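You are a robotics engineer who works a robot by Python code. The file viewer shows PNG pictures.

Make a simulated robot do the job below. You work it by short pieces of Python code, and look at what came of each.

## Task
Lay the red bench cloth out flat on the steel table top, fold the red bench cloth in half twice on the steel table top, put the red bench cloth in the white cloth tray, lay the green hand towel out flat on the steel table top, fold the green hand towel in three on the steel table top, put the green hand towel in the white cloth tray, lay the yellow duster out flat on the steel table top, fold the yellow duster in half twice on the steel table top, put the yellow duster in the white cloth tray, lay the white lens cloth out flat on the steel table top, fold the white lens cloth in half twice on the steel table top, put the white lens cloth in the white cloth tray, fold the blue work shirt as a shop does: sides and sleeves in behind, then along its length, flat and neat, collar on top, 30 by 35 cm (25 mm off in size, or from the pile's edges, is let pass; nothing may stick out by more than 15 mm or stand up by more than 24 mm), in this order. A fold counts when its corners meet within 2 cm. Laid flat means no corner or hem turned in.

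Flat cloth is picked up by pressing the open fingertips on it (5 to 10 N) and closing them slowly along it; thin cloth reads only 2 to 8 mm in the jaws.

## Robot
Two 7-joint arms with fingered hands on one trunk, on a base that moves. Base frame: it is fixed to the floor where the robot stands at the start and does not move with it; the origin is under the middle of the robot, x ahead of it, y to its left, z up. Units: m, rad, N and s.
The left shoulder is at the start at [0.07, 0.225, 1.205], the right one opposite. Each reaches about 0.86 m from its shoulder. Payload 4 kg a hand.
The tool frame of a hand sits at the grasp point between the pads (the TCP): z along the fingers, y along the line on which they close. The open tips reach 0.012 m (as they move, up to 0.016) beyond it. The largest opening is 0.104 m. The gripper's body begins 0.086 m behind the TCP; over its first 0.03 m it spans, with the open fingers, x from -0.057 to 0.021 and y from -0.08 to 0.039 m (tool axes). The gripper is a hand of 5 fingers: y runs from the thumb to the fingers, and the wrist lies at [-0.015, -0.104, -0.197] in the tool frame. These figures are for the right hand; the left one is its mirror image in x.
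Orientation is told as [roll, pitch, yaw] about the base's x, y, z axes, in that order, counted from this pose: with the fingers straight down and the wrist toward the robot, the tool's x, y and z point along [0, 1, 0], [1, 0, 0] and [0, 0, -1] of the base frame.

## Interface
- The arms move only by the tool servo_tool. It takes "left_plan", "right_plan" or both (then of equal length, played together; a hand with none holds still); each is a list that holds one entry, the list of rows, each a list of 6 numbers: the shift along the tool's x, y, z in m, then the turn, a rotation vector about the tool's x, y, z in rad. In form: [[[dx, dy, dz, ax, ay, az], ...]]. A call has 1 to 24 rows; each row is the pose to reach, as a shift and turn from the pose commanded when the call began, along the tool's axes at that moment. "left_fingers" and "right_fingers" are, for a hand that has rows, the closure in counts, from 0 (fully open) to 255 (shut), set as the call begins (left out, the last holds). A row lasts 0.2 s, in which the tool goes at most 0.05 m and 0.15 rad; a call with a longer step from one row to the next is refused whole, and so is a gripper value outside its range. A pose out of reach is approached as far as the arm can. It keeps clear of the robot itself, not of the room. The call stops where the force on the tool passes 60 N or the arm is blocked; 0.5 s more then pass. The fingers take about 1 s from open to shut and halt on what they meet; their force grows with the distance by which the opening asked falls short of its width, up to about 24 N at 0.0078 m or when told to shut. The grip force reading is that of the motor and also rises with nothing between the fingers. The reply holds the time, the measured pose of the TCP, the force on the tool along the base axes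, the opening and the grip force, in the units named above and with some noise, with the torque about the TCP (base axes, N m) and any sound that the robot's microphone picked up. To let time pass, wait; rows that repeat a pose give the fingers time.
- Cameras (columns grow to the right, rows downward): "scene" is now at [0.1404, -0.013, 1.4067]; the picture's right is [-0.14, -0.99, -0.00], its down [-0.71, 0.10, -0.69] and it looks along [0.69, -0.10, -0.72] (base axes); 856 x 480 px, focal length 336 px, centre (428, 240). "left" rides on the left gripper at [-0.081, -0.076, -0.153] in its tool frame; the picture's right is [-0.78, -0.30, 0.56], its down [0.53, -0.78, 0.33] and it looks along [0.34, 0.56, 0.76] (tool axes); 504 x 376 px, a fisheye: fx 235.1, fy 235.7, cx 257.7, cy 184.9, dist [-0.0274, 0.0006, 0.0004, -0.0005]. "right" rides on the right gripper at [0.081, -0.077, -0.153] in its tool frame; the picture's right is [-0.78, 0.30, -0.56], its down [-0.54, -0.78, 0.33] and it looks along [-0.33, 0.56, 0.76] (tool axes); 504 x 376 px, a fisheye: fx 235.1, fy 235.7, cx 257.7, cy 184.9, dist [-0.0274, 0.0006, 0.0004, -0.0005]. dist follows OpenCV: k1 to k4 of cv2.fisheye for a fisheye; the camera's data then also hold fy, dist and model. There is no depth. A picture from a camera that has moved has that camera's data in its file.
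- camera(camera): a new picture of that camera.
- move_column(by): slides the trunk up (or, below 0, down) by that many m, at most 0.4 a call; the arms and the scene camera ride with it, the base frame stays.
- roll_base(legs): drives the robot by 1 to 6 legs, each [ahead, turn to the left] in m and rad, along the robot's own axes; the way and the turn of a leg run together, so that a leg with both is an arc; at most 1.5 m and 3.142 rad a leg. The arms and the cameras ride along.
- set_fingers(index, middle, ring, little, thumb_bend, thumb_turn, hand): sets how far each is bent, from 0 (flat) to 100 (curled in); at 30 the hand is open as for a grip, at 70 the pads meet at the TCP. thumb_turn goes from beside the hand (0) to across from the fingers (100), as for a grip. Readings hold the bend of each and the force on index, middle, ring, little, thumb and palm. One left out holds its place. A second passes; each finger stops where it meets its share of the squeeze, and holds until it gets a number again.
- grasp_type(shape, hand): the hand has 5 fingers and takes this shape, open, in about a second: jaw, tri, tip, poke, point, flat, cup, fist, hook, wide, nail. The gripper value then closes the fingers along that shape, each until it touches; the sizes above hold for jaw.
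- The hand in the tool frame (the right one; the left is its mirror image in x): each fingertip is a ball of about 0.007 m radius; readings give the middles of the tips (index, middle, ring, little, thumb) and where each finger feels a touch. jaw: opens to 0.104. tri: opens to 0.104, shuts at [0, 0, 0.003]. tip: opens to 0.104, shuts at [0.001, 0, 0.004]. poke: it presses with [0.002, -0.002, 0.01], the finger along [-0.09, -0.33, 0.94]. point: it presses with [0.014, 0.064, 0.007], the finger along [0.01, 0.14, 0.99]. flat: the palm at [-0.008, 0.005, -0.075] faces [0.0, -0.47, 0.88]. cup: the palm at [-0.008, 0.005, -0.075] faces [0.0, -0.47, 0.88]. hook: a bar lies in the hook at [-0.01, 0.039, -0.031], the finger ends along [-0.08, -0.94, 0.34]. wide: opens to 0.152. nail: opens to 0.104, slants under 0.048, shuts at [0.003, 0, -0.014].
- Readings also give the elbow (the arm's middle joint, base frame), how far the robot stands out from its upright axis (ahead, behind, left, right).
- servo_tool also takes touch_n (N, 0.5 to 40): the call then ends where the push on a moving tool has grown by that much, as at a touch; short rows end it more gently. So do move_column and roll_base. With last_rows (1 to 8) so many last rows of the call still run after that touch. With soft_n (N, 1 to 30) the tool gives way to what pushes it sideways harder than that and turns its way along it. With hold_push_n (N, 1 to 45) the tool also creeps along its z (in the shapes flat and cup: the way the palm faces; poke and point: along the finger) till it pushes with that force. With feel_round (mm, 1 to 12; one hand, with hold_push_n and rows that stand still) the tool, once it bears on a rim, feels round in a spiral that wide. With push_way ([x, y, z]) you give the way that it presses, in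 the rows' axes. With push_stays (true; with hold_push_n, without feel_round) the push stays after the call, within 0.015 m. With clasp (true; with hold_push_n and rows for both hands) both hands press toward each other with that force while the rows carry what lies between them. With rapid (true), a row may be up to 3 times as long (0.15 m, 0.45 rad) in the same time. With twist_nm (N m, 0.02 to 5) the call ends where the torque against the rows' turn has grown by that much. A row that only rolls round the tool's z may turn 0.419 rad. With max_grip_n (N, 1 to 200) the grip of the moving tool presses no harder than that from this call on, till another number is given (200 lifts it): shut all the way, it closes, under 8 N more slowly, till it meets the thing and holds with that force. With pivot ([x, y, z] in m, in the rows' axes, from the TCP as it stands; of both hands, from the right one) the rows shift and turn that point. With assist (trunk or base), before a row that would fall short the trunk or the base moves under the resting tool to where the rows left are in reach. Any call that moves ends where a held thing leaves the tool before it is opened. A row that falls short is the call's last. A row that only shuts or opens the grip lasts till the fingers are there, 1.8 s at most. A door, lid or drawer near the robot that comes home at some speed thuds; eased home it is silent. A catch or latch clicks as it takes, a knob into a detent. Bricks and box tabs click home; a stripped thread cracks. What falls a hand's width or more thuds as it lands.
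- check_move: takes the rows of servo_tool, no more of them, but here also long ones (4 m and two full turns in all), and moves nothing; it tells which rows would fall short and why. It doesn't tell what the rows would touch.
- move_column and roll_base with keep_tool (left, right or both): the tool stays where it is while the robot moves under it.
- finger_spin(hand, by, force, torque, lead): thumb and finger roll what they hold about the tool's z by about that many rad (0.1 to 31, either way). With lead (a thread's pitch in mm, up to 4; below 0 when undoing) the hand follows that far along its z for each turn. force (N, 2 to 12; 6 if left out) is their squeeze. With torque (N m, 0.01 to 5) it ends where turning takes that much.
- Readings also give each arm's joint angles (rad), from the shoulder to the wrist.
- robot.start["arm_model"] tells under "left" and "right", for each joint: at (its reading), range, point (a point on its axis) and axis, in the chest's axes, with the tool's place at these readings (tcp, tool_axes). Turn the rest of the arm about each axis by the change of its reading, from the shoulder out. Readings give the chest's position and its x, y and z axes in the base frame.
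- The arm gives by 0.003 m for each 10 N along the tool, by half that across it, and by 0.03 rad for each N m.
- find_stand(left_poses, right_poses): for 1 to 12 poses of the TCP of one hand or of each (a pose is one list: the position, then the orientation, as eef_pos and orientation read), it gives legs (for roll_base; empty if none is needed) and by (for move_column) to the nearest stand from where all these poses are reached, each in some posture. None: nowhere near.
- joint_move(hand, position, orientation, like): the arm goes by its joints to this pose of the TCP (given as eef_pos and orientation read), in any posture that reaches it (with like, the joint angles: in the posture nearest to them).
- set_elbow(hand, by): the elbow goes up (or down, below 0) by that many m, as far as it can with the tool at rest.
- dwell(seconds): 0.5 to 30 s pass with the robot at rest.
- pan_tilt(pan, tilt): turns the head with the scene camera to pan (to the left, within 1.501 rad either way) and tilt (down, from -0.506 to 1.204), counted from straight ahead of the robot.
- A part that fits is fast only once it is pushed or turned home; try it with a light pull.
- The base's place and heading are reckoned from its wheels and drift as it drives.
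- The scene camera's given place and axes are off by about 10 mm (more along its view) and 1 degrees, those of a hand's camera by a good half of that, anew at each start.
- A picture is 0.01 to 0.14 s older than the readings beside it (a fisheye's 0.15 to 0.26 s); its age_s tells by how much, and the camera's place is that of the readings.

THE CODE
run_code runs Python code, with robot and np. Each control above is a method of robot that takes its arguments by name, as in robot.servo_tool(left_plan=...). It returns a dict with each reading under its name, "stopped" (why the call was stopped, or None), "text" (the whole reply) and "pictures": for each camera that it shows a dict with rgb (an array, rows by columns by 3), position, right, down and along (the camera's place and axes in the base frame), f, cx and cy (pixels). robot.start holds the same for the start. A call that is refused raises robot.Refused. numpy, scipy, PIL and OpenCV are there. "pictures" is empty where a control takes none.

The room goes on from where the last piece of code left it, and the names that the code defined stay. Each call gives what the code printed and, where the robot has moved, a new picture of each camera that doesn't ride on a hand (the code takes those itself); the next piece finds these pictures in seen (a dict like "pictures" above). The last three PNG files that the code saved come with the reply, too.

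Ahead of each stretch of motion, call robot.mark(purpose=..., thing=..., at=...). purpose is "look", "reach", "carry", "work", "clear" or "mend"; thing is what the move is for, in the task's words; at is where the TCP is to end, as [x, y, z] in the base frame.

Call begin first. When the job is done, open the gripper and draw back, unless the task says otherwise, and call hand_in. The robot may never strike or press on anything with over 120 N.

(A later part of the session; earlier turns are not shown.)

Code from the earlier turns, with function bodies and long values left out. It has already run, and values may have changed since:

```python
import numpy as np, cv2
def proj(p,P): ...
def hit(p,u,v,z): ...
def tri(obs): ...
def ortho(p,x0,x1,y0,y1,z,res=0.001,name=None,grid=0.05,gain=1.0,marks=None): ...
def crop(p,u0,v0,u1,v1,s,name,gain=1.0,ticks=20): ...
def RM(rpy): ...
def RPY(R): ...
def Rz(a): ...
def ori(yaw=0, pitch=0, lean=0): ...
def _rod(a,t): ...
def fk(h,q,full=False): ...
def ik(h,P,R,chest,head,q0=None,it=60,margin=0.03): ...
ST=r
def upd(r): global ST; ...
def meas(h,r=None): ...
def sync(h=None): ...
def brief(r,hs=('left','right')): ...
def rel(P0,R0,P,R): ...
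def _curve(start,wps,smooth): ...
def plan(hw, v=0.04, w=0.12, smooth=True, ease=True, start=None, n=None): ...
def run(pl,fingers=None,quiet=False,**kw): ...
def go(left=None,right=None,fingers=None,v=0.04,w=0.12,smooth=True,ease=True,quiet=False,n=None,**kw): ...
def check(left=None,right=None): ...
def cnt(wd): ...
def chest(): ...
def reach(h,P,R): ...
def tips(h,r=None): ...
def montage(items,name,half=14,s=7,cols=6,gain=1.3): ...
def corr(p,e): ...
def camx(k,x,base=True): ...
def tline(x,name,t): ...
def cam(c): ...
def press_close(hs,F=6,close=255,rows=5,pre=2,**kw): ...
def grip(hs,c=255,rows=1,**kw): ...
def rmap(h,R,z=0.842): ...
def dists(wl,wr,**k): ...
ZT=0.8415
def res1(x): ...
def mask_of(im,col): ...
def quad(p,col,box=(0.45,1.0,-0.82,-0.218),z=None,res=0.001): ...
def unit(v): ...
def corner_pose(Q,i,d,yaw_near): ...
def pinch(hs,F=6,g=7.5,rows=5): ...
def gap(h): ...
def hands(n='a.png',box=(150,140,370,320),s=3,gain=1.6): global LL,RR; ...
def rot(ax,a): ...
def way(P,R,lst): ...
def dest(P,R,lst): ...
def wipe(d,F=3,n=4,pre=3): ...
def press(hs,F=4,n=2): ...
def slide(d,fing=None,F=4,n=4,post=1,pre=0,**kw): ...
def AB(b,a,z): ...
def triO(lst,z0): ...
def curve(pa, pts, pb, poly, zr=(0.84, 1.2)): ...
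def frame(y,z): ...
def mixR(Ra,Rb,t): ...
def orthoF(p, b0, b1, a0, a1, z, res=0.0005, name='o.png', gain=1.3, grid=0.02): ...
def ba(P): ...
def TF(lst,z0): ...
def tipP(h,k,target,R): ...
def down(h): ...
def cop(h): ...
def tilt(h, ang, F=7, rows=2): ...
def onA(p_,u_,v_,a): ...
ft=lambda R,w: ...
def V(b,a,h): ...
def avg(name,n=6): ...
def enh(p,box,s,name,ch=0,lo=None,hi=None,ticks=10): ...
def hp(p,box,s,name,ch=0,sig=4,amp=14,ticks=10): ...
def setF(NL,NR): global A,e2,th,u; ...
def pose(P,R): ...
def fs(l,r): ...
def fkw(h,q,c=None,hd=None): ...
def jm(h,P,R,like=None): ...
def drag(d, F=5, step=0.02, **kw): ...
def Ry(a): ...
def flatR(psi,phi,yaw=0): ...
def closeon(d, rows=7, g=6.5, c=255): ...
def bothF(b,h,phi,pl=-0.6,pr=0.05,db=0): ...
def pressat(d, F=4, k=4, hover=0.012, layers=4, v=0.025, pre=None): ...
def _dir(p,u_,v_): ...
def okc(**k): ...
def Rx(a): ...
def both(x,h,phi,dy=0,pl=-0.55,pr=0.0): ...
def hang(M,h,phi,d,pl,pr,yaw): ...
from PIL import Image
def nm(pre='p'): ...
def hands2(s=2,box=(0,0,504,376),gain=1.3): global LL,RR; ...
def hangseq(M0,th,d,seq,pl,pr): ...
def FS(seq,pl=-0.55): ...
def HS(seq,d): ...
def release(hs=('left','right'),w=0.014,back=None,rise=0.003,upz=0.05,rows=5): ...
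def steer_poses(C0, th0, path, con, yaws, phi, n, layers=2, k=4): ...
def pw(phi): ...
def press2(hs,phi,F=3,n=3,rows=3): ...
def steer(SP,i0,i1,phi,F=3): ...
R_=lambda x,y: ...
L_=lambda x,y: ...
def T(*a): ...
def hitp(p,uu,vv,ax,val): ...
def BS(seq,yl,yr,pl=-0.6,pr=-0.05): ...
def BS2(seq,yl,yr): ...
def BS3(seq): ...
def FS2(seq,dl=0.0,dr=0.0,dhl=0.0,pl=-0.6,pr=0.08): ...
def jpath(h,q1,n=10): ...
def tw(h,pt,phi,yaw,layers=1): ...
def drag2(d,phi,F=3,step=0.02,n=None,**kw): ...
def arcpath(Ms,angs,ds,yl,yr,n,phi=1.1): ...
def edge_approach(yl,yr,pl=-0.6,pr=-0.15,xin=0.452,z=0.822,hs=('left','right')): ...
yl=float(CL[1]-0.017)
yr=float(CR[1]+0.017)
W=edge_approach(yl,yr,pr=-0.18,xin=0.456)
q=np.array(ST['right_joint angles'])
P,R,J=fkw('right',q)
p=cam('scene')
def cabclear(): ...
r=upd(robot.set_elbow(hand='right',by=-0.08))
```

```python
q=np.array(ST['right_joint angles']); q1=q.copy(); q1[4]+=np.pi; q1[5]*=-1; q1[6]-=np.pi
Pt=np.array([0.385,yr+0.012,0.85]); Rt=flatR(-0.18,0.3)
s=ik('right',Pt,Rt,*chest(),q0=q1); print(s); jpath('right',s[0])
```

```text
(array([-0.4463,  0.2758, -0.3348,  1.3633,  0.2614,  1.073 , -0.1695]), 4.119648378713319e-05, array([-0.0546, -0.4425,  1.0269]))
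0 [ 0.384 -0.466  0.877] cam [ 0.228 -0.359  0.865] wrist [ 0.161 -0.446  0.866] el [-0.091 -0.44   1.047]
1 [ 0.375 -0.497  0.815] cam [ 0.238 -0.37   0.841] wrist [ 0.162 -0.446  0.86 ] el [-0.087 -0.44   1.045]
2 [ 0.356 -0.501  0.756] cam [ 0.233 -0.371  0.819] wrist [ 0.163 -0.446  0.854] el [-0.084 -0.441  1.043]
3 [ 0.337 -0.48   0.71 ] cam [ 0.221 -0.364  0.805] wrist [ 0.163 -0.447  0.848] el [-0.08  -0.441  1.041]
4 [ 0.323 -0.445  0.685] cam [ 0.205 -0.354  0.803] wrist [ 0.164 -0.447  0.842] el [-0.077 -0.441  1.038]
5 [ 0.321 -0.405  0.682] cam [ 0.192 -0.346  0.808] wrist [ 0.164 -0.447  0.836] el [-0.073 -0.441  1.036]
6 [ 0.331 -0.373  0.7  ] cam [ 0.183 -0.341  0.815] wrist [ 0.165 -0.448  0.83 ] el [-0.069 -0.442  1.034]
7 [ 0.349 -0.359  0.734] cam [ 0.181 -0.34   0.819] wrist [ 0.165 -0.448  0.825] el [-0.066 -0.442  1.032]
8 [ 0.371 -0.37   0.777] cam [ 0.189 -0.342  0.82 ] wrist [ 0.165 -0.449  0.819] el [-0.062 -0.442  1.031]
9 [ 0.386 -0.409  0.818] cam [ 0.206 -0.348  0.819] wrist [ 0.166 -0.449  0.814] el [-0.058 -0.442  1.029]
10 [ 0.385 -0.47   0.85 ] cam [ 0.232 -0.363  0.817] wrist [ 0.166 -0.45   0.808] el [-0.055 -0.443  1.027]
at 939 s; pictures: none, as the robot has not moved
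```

```python
def clr(q):
    P,R,J=fkw('right',q); m=9
    for a,b in ((J[3],J[4]),(J[4],J[5]),(J[5],J[6])):
        for s in np.linspace(0,1,8):
            c=a+(b-a)*s; m=min(m,np.linalg.norm([max(0,c[0]-0.245),max(0,c[1]+0.535),max(0,c[2]-0.88)]))
    return round(float(m),3)
for psi in (-0.18,-0.3,-0.42):
  for Pt in (np.array([0.385,yr+0.02,0.828]),np.array([0.456,yr,0.822])):
    for d3 in (0,-0.15,-0.3):
        q0=q.copy(); q0[2]+=d3; q0[1]-=0.7*d3; q0[4]-=1.2*d3; q0[6]+=0.9*d3
        s=ik('right',Pt,flatR(psi,0.2),*chest(),q0=q0); print(psi,Pt[0],s[0].round(2),round(s[1],4),s[2].round(3),clr(s[0]))
```

```text
-0.18 0.385 [-0.32  0.25 -0.44  1.11 -2.83 -1.32  2.97] 0.0 [-0.017 -0.447  1.012] 0.086
-0.18 0.385 [-0.3   0.29 -0.51  1.11 -2.76 -1.33  2.93] 0.0001 [-0.015 -0.458  1.013] 0.083
-0.18 0.385 [-0.26  0.35 -0.64  1.11 -2.63 -1.36  2.86] 0.0001 [-0.009 -0.478  1.015] 0.072
-0.18 0.456 [-0.11  0.23 -0.51  0.95 -2.76 -1.28  2.97] 0.0001 [ 0.046 -0.462  1.   ] 0.071
-0.18 0.456 [-0.11  0.23 -0.52  0.95 -2.75 -1.28  2.97] 0.0001 [ 0.046 -0.463  1.   ] 0.07
-0.18 0.456 [-0.08  0.28 -0.65  0.95 -2.61 -1.31  2.91] 0.0001 [ 0.051 -0.48   1.003] 0.06
-0.3 0.385 [-0.34  0.17 -0.38  1.1  -2.83 -1.33  2.88] 0.0 [-0.015 -0.422  1.009] 0.104
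-0.3 0.385 [-0.32  0.21 -0.46  1.1  -2.75 -1.34  2.83] 0.0001 [-0.014 -0.435  1.01 ] 0.104
-0.3 0.385 [-0.28  0.28 -0.59  1.1  -2.61 -1.38  2.76] 0.0001 [-0.009 -0.456  1.011] 0.094
-0.3 0.456 [-0.15  0.13 -0.38  0.95 -2.83 -1.28  2.91] 0.0001 [ 0.046 -0.429  0.996] 0.094
-0.3 0.456 [-0.13  0.17 -0.46  0.95 -2.74 -1.29  2.87] 0.0001 [ 0.047 -0.441  0.997] 0.094
-0.3 0.456 [-0.1   0.22 -0.6   0.95 -2.6  -1.32  2.81] 0.0001 [ 0.051 -0.459  0.999] 0.083
-0.42 0.385 [-0.35  0.1  -0.33  1.09 -2.83 -1.35  2.8 ] 0.0001 [-0.01  -0.397  1.007] 0.122
-0.42 0.385 [-0.33  0.14 -0.41  1.09 -2.74 -1.36  2.75] 0.0001 [-0.009 -0.411  1.007] 0.122
-0.42 0.385 [-0.3   0.21 -0.55  1.09 -2.6  -1.4   2.68] 0.0001 [-0.006 -0.433  1.007] 0.117
-0.42 0.456 [-0.16  0.06 -0.32  0.93 -2.83 -1.3   2.82] 0.0002 [ 0.053 -0.407  0.994] 0.114
-0.42 0.456 [-0.14  0.09 -0.41  0.93 -2.73 -1.32  2.77] 0.0002 [ 0.053 -0.419  0.995] 0.114
-0.42 0.456 [-0.11  0.15 -0.54  0.93 -2.59 -1.35  2.71] 0.0002 [ 0.055 -0.437  0.995] 0.105
at 939 s; pictures: none, as the robot has not moved
```

```python
Rr=flatR(-0.36,0.2); Rl=flatR(-0.6,0.2)
go(left=[(np.array([0.386,yl+0.016,0.828]),Rl)],right=[(np.array([0.385,yr+0.022,0.83]),Rr)],v=0.02); print(cabclear(),ST['right_joint angles'])
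if cabclear()>0.08:
    go(left=[(np.array([0.452,yl,0.822]),Rl)],right=[(np.array([0.458,yr,0.82]),Rr)],v=0.02); print(cabclear())
hands2(s=1.9,gain=1.8)
```

```text
left p [0.386, -0.2224, 0.8286] o [-0.621, -1.367, 0.015] F [0.7, 0.2, -0.1] w 0.0632 gf 0.1 ff [0.1, 0.0, 0.0, 0.0, 0.0, 0.1] el [0.253, 0.0882, 1.0038]
right p [0.3868, -0.4593, 0.8309] o [-0.33, -1.38, -0.025] F [-0.7, -0.6, -1.2] w 0.064 gf 0.1 ff [0.0, 0.1, 0.1, 0.0, 0.0, 0.1] el [-0.0127, -0.4349, 1.0082]
t 940.5 stopped None 
0.113 [-0.312, 0.211, -0.511, 1.108, -2.674, -1.37, 2.752]
left p [0.4516, -0.2384, 0.8229] o [-0.614, -1.364, 0.01] F [-0.6, 0.1, -0.8] w 0.0632 gf 0.0 ff [0.0, 0.0, 0.0, 0.0, 0.0, 0.0] el [0.2822, 0.071, 1.0006]
right p [0.4593, -0.4817, 0.8214] o [-0.322, -1.378, -0.03] F [-0.2, -1.3, 0.6] w 0.064 gf 0.0 ff [0.1, 0.0, 0.0, 0.1, 0.1, 0.0] el [0.0655, -0.4745, 1.0017]
t 942.0 stopped None 
0.075
at 942 s; pictures: scene, h116.png
```

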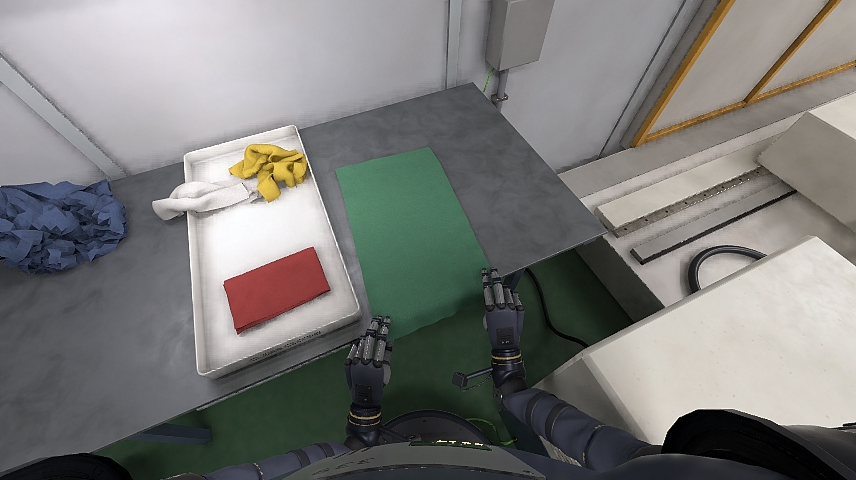

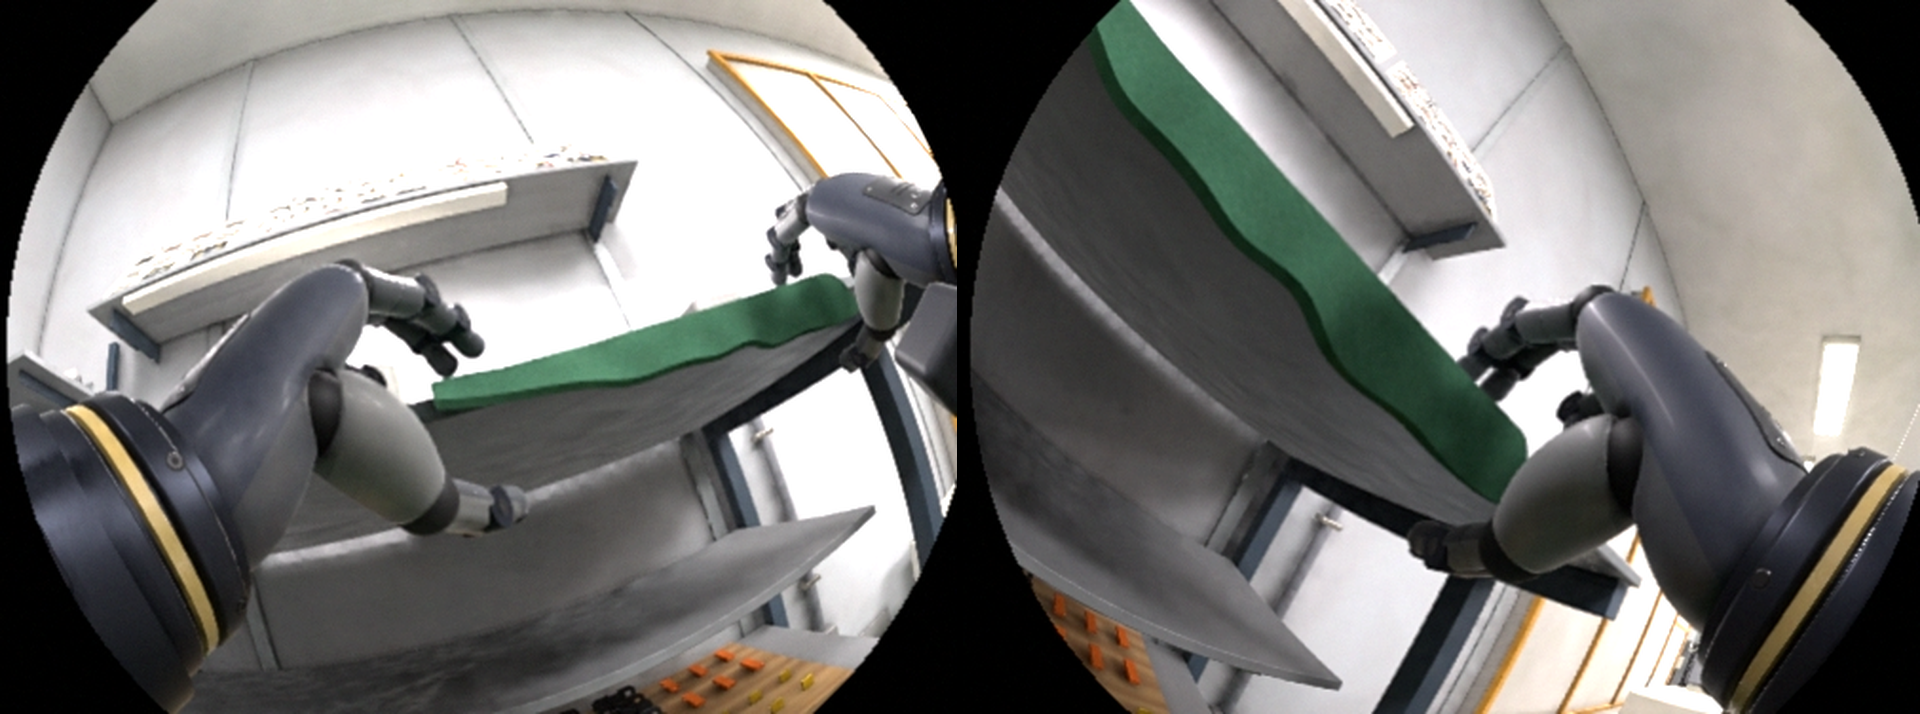

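```python
go(left=[(np.array([0.447,yl,0.831]),Rl),(np.array([0.443,yl,0.842]),Rl)],right=[(np.array([0.448,yr,0.83]),Rr),(np.array([0.437,yr,0.842]),Rr)],fingers={'left':cnt(0.026),'right':cnt(0.026)},n=5,quiet=True); print(cabclear())
closeon({'left':[[0.441,yl,0.848]],'right':[[0.430,yr,0.848]]},rows=7,g=6.5); print(cabclear())
hands2(s=4,box=(170,160,370,320),gain=2.0)
```

```text
0.071
left p [0.4408, -0.241, 0.8488] o [-0.621, -1.374, 0.019] F [0.3, 0.8, 1.8] w 0.0 gf 6.7 ff [0.1, 0.0, 0.0, 0.0, 0.0, 0.0] el [0.2828, 0.0937, 1.0087]
right p [0.4298, -0.481, 0.8485] o [-0.325, -1.378, -0.029] F [-0.8, 0.2, -0.2] w 0.0 gf 6.6 ff [0.0, 0.0, 0.1, 0.1, 0.1, 0.0] el [0.0237, -0.4935, 1.0124]
t 945.7 stopped None 
left gap [0.0162, 0.017]
right gap [0.0187, 0.0182]
0.071
at 946 s; pictures: scene, h117.png
```

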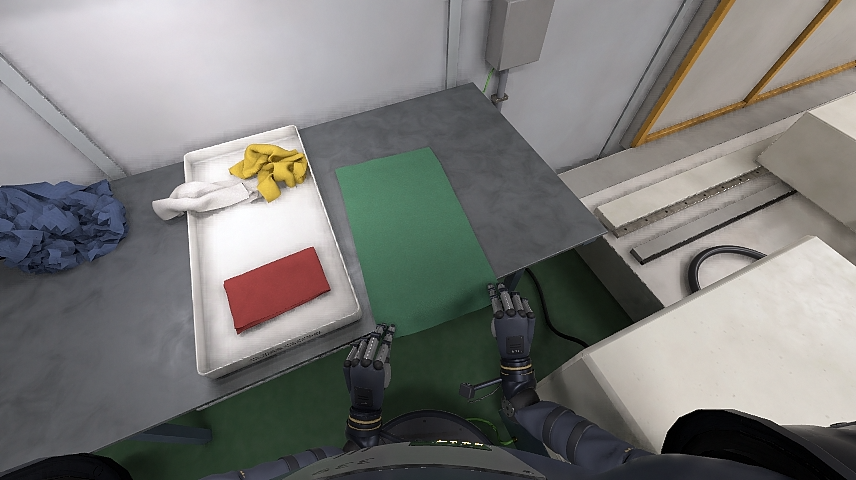

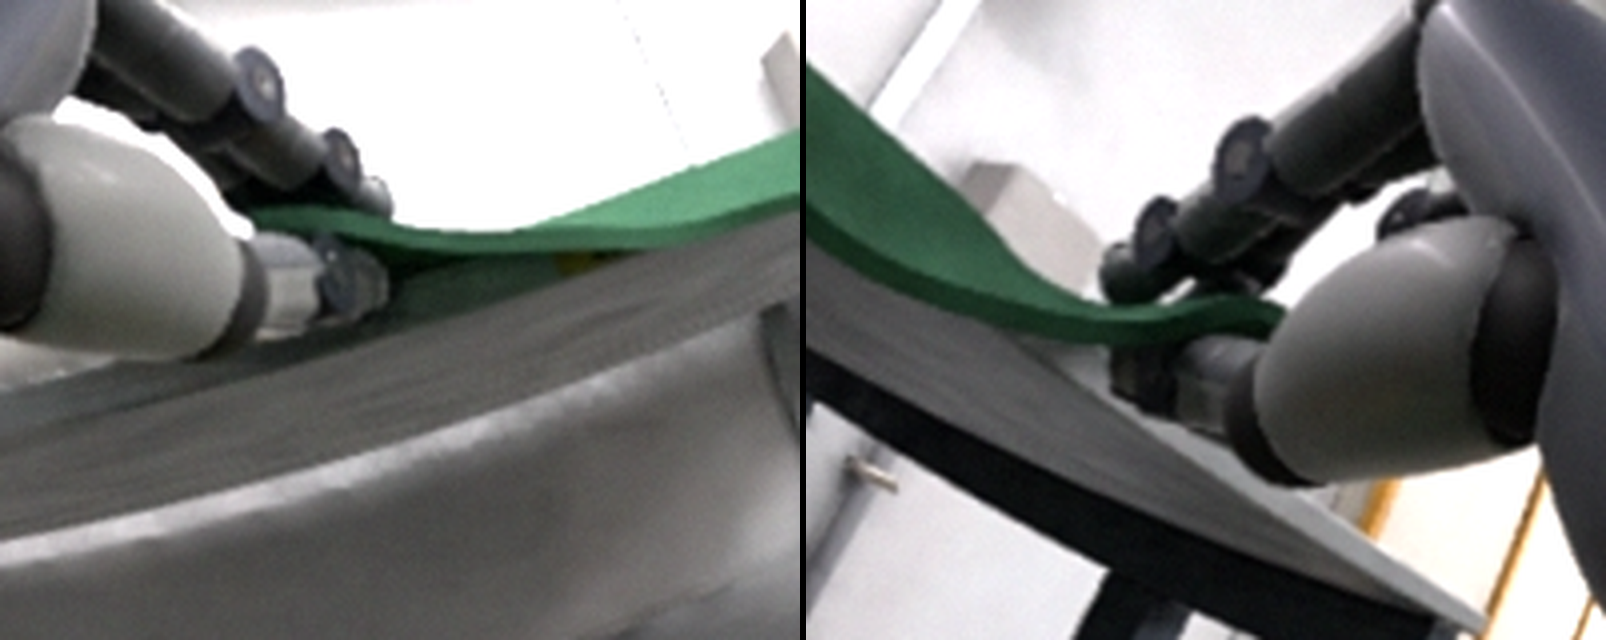

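```python
def BS4(seq,yl,yr,dx=0.0):
    WL=[];WR=[]
    for x,h_,ph,dy,pl,pr in seq:
        WL.append((np.array([x+dx,yl+dy,ZT+h_]),flatR(pl,ph))); WR.append((np.array([x-dx,yr+dy,ZT+h_]),flatR(pr,ph)))
    return WL,WR
s1=[(0.437,0.06,0.4,-0.003,-0.6,-0.3),(0.435,0.13,0.65,-0.01,-0.65,-0.1),(0.44,0.183,0.8,-0.014,-0.65,0.1),(0.485,0.15,1.0,-0.016,-0.5,0.1)]
s2=[(0.535,0.095,1.2,-0.016,-0.35,0.05),(0.565,0.03,1.35,-0.016,-0.25,0.05)]
W1=BS4(s1,-0.241,-0.479,dx=0.004); W2=BS4(s2,-0.241,-0.479)
r=check(left=W1[0]+W2[0],right=W1[1]+W2[1])
if 'fall short' not in r['text']:
    robot.mark(purpose='work',thing='green hand towel',at=[float(x) for x in W2[1][-1][0]])
    go(left=W1[0],right=W1[1],v=0.022); print(cabclear(),ST['right_joint angles'])
    hands2(s=1.9); p=avg('scene',4); ortho(p,0.40,0.90,-0.60,-0.18,ZT+0.004,name=nm('o'),res=0.0005,gain=1.6)
```

```text
every row is in reach
left fingertips at the last pose, as now bent (base frame): [[0.571, -0.266, 0.869], [0.574, -0.249, 0.865], [0.547, -0.217, 0.919], [0.546, -0.205, 0.922], [0.559, -0.257, 0.864]]
right fingertips at the last pose, as now bent (base frame): [[0.57, -0.485, 0.868], [0.57, -0.503, 0.867], [0.547, -0.523, 0.925], [0.545, -0.534, 0.93], [0.556, -0.495, 0.865]]
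left p [0.489, -0.2568, 0.9881] o [-0.498, -0.567, 0.001] F [-0.8, 0.4, -0.5] w 0.0 gf 6.3 ff [0.0, 0.0, 0.0, 0.0, 0.1, 0.0] el [0.2898, 0.1578, 1.0278]
right p [0.4804, -0.4934, 0.9906] o [0.095, -0.569, 0.002] F [0.4, 0.1, 0.3] w 0.0 gf 6.9 ff [0.0, 0.1, 0.0, 0.0, 0.0, 0.0] el [0.0266, -0.6834, 1.1517]
t 949.0 stopped None 
0.222 [0.145, 1.058, -0.805, 2.213, -0.297, -0.534, 1.29]
at 950 s; pictures: scene, h118.png, o119.png
```

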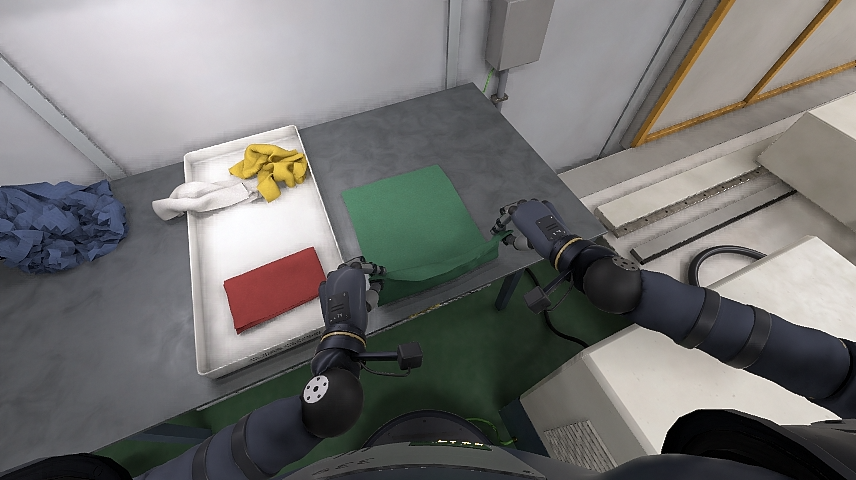

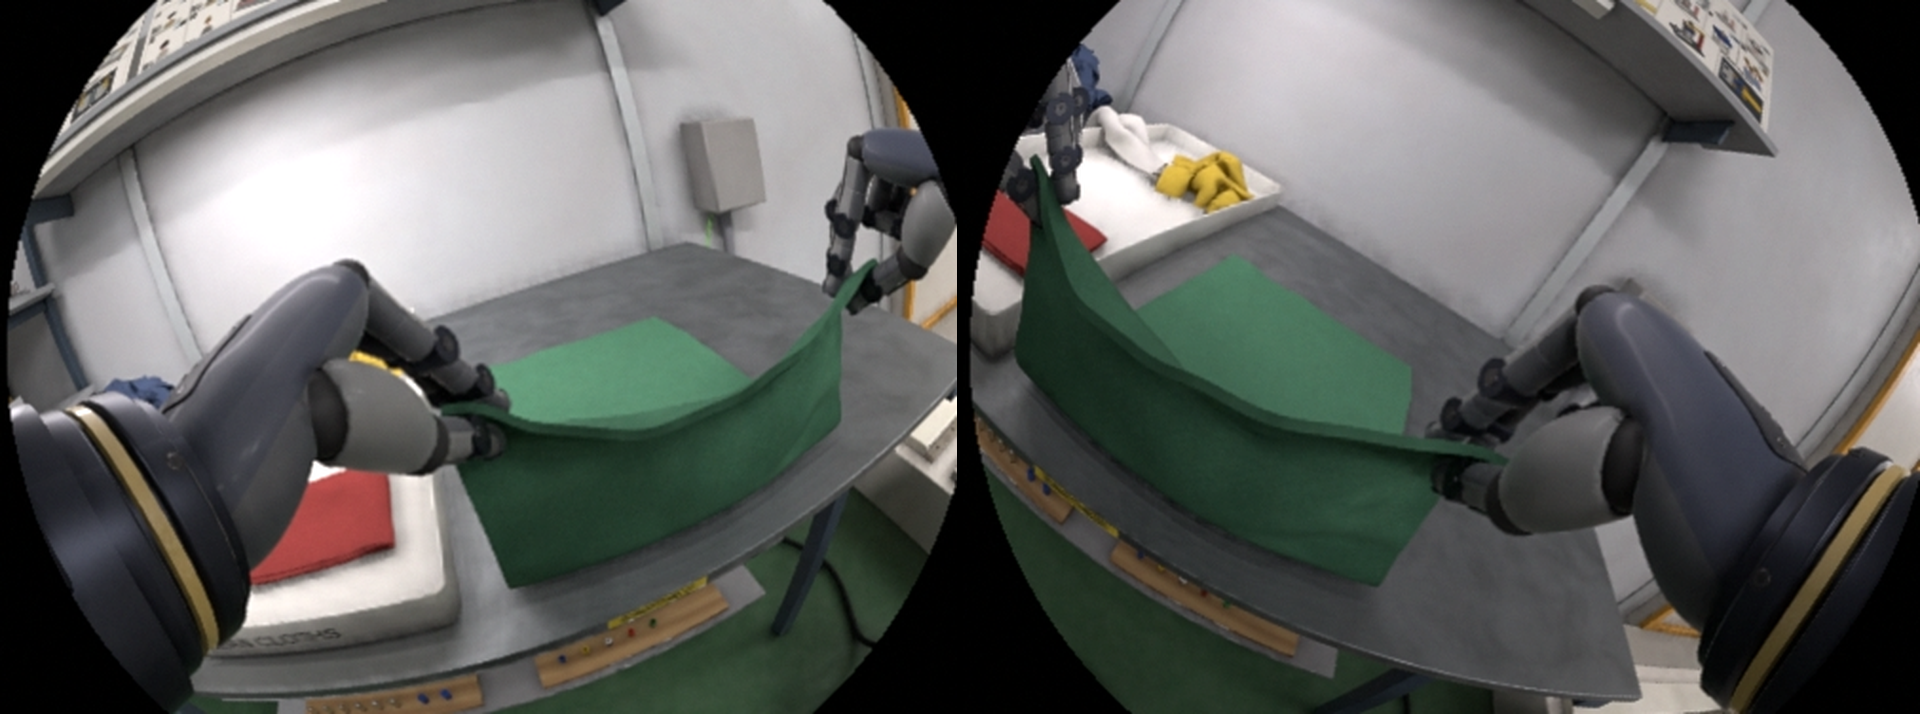

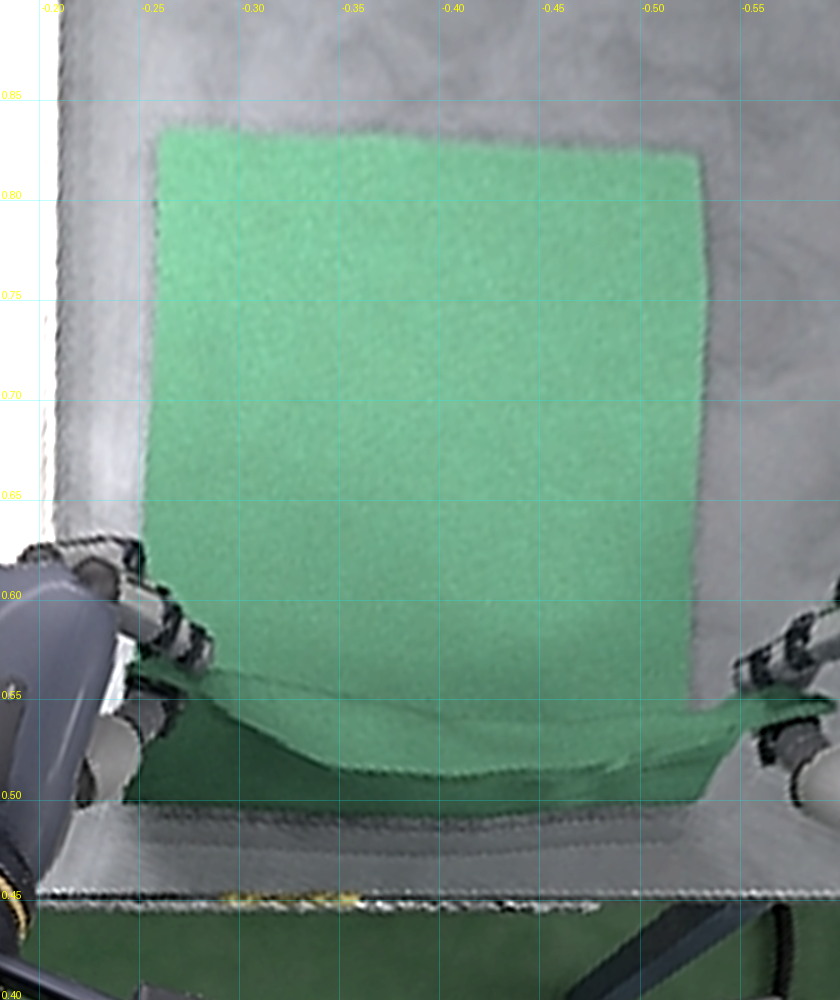

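```python
def pair(xl,yl,xr,yr,h_,ph,pl,pr,yaw=0): return (np.array([xl,yl,ZT+h_]),flatR(pl,ph,yaw)),(np.array([xr,yr,ZT+h_]),flatR(pr,ph,yaw))
S=[pair(0.545,-0.264,0.531,-0.501,0.135,1.15,-0.42,0.1,-0.02),pair(0.605,-0.269,0.587,-0.507,0.09,1.3,-0.33,0.08,-0.04),pair(0.64,-0.272,0.62,-0.511,0.04,1.42,-0.28,0.08,-0.05)]
WL=[s_[0] for s_ in S]; WR=[s_[1] for s_ in S]
if okc(left=WL,right=WR):
    go(left=WL,right=WR,v=0.02)
    hands2(s=1.9); p=avg('scene',4); ortho(p,0.44,0.90,-0.60,-0.18,ZT+0.006,name=nm('o'),res=0.0005,gain=1.6)
```

```text
left p [0.64, -0.2707, 0.8802] o [-0.277, -0.151, -0.052] F [0.2, -0.6, 0.8] w 0.0 gf 7.0 ff [0.1, 0.0, 0.0, 0.0, 0.1, 0.1] el [0.3899, 0.0914, 1.0355]
right p [0.6215, -0.5108, 0.8821] o [0.081, -0.148, -0.052] F [-1.0, -0.1, -0.1] w 0.0 gf 6.6 ff [0.1, 0.0, 0.1, 0.0, 0.1, 0.1] el [0.2084, -0.6503, 1.1319]
t 952.4 stopped None
at 953 s; pictures: scene, h120.png, o121.png
```

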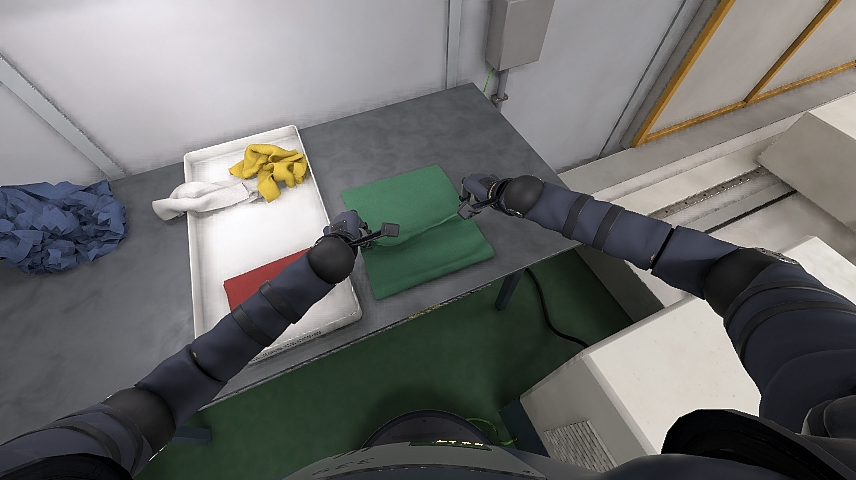

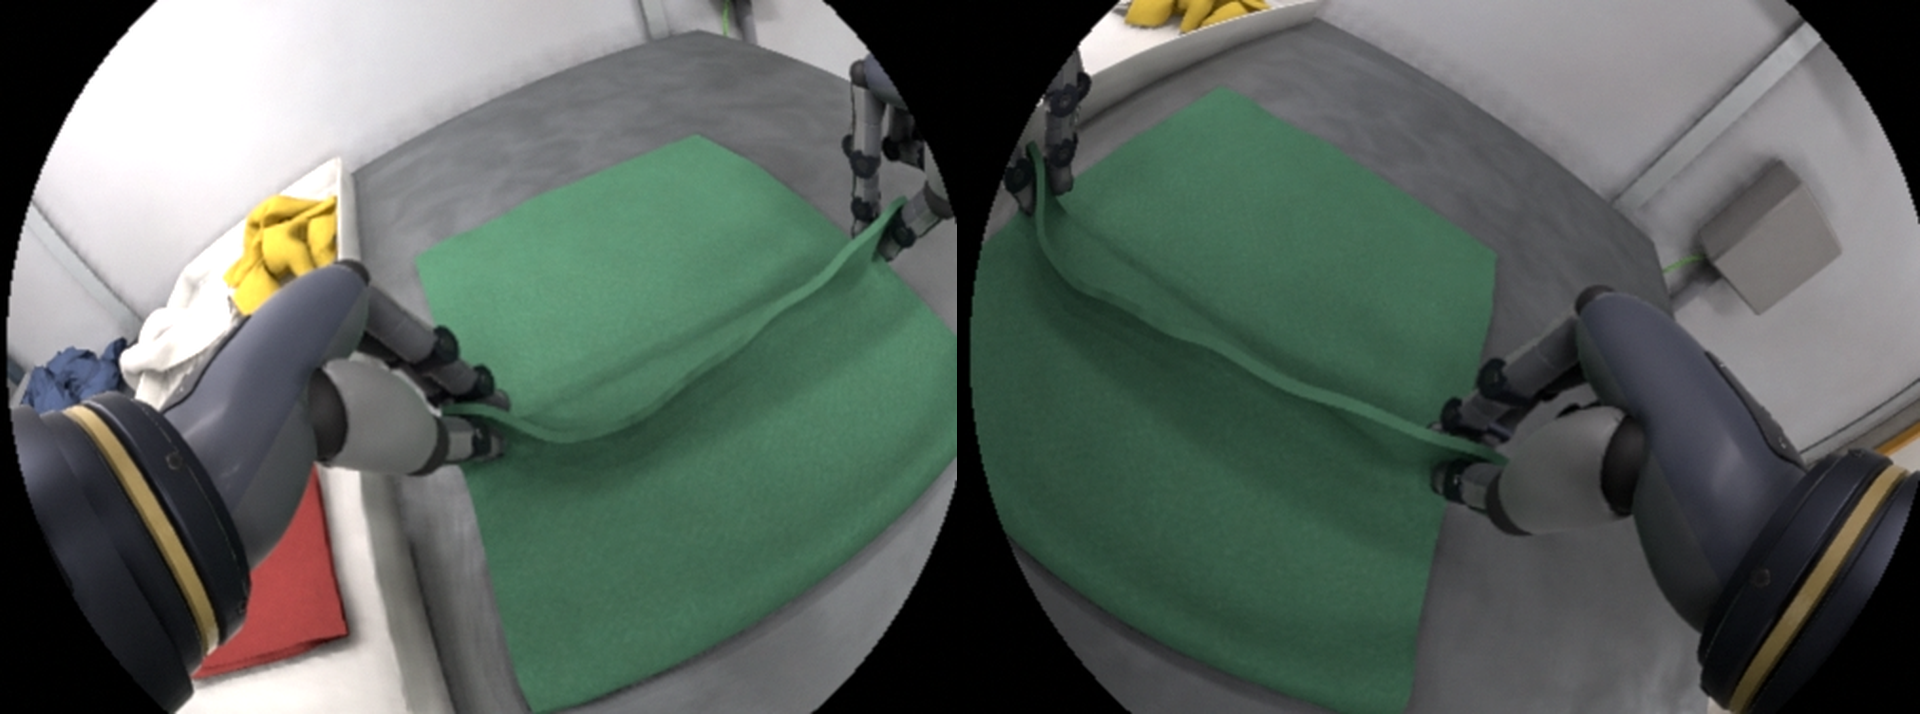

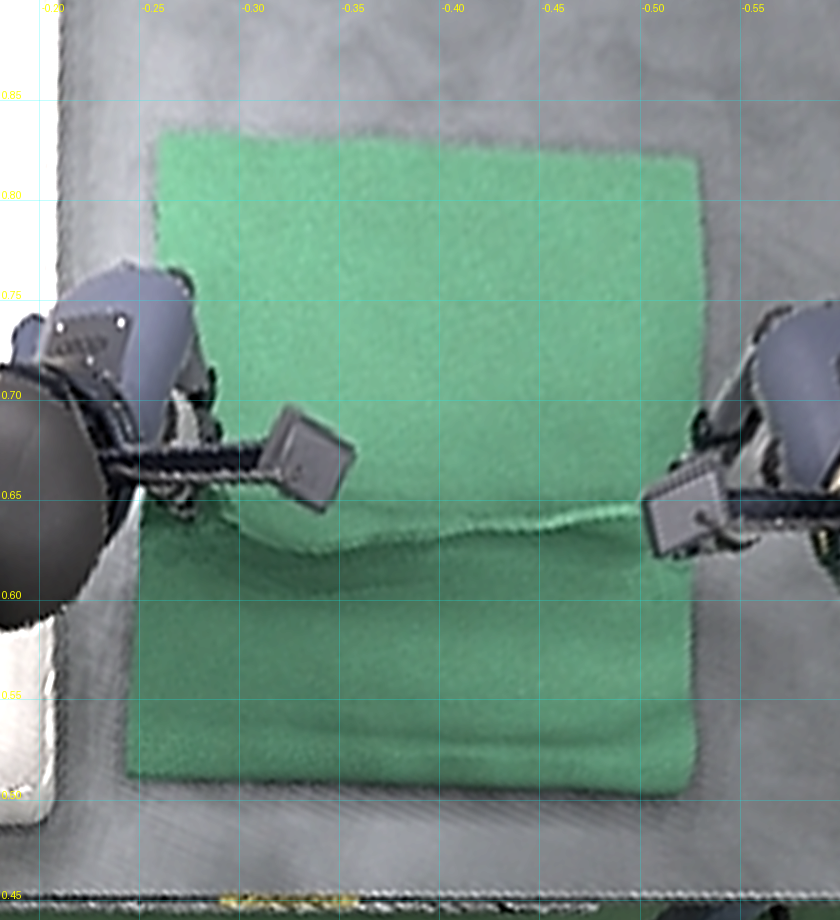

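```python
a,c=pair(0.648,-0.270,0.632,-0.513,0.025,1.62,-0.25,0.08,-0.05)
if okc(left=[a,(a[0]+np.array([0.04,0,0]),a[1])],right=[c,(c[0]+np.array([0.04,0,0]),c[1])]):
    go(left=[a],right=[c],v=0.012,w=0.08,quiet=True); hands2(s=1.9)
    robot.mark(purpose='clear',thing='green hand towel',at=[0.67,-0.513,0.93])
    release(w=0.022,rise=0.001,rows=4)
    f=np.array([1,-0.05,0])
    go(left=[(a[0]+f*0.03,a[1])],right=[(c[0]+f*0.034,c[1])],v=0.012)
    hands2(s=1.9)
```

```text
[[0.0385, 0.0383], [0.0374, 0.0375]]
left p [0.6792, -0.2709, 0.8668] o [-0.252, 0.052, -0.047] F [-0.5, 0.2, -0.5] w 0.0217 gf 0.0 ff [0.0, 0.0, 0.0, 0.0, 0.0, 0.1] el [0.4304, 0.0638, 1.0529]
right p [0.6645, -0.5153, 0.8658] o [0.08, 0.05, -0.053] F [0.3, 0.3, -0.3] w 0.0234 gf 0.0 ff [0.0, 0.0, 0.0, 0.1, 0.0, 0.0] el [0.2764, -0.6177, 1.1485]
t 957.6 stopped None
at 958 s; pictures: scene, h122.png, h123.png
```

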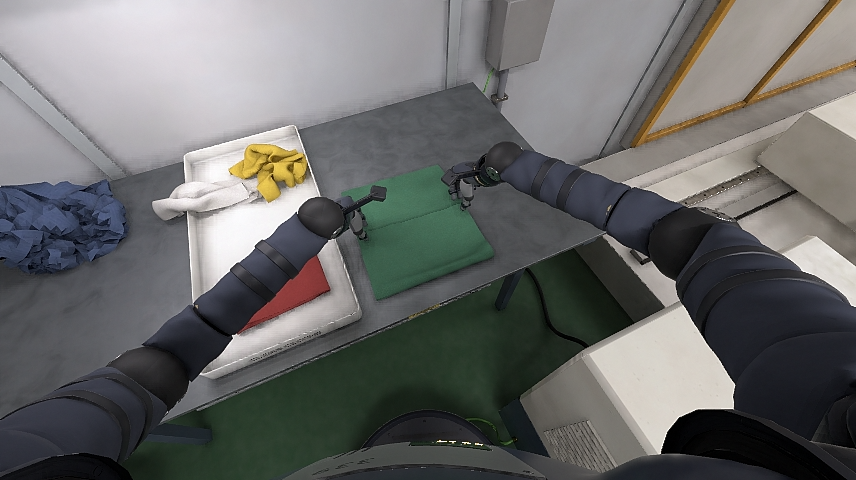

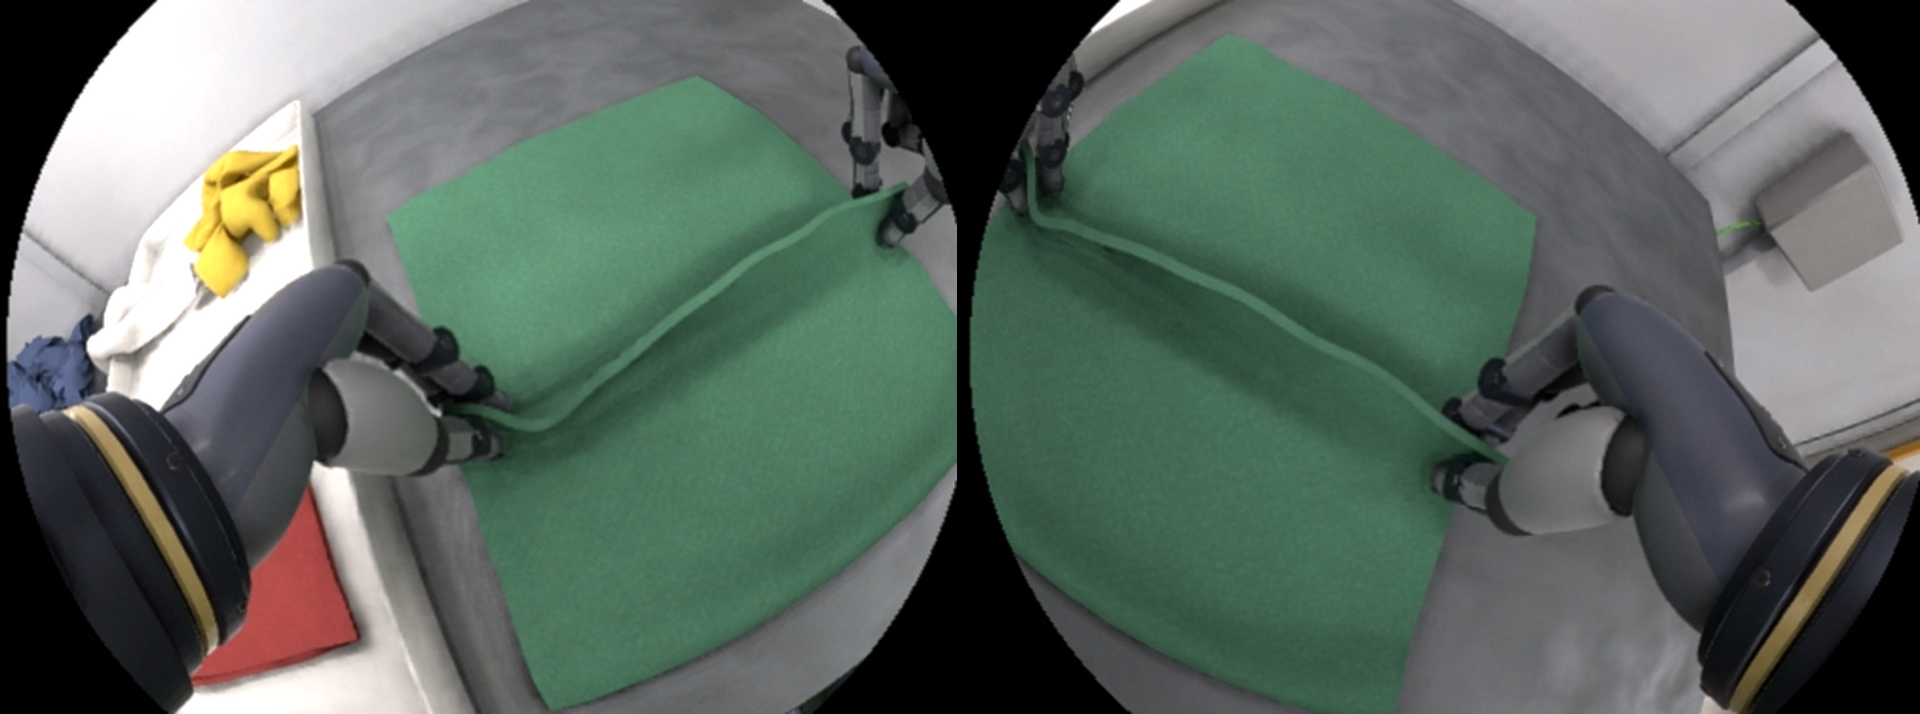

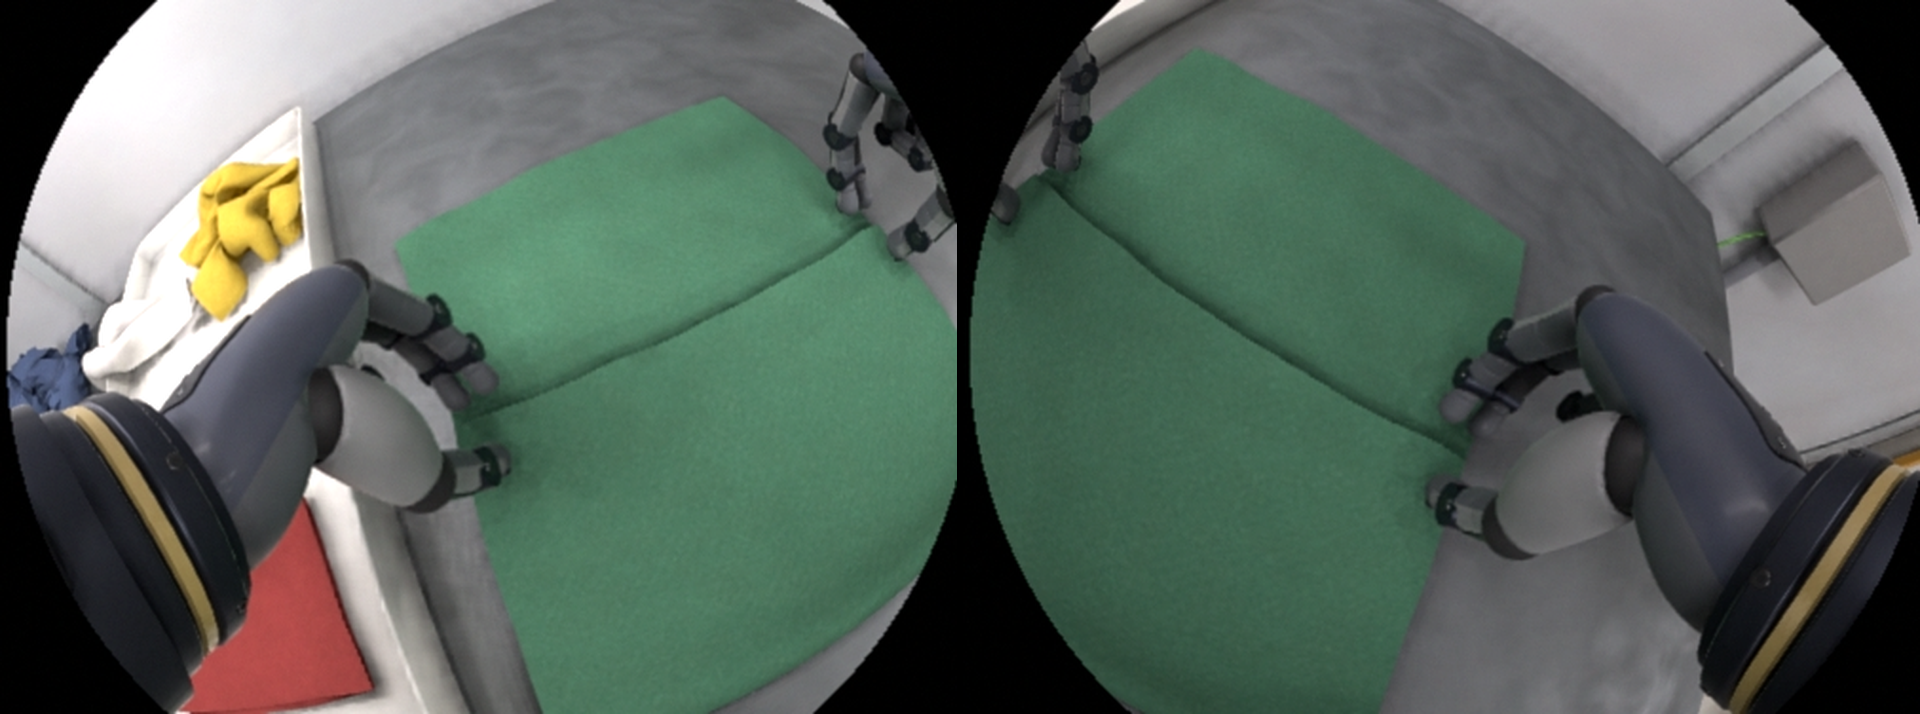

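```python
S=avg('scene',4)
Image.fromarray(S['rgb']).resize((1712,960),Image.LANCZOS).save(nm('s'))
hands2(s=1.9)
```

```text
at 958 s; pictures: s124.png, h125.png
```

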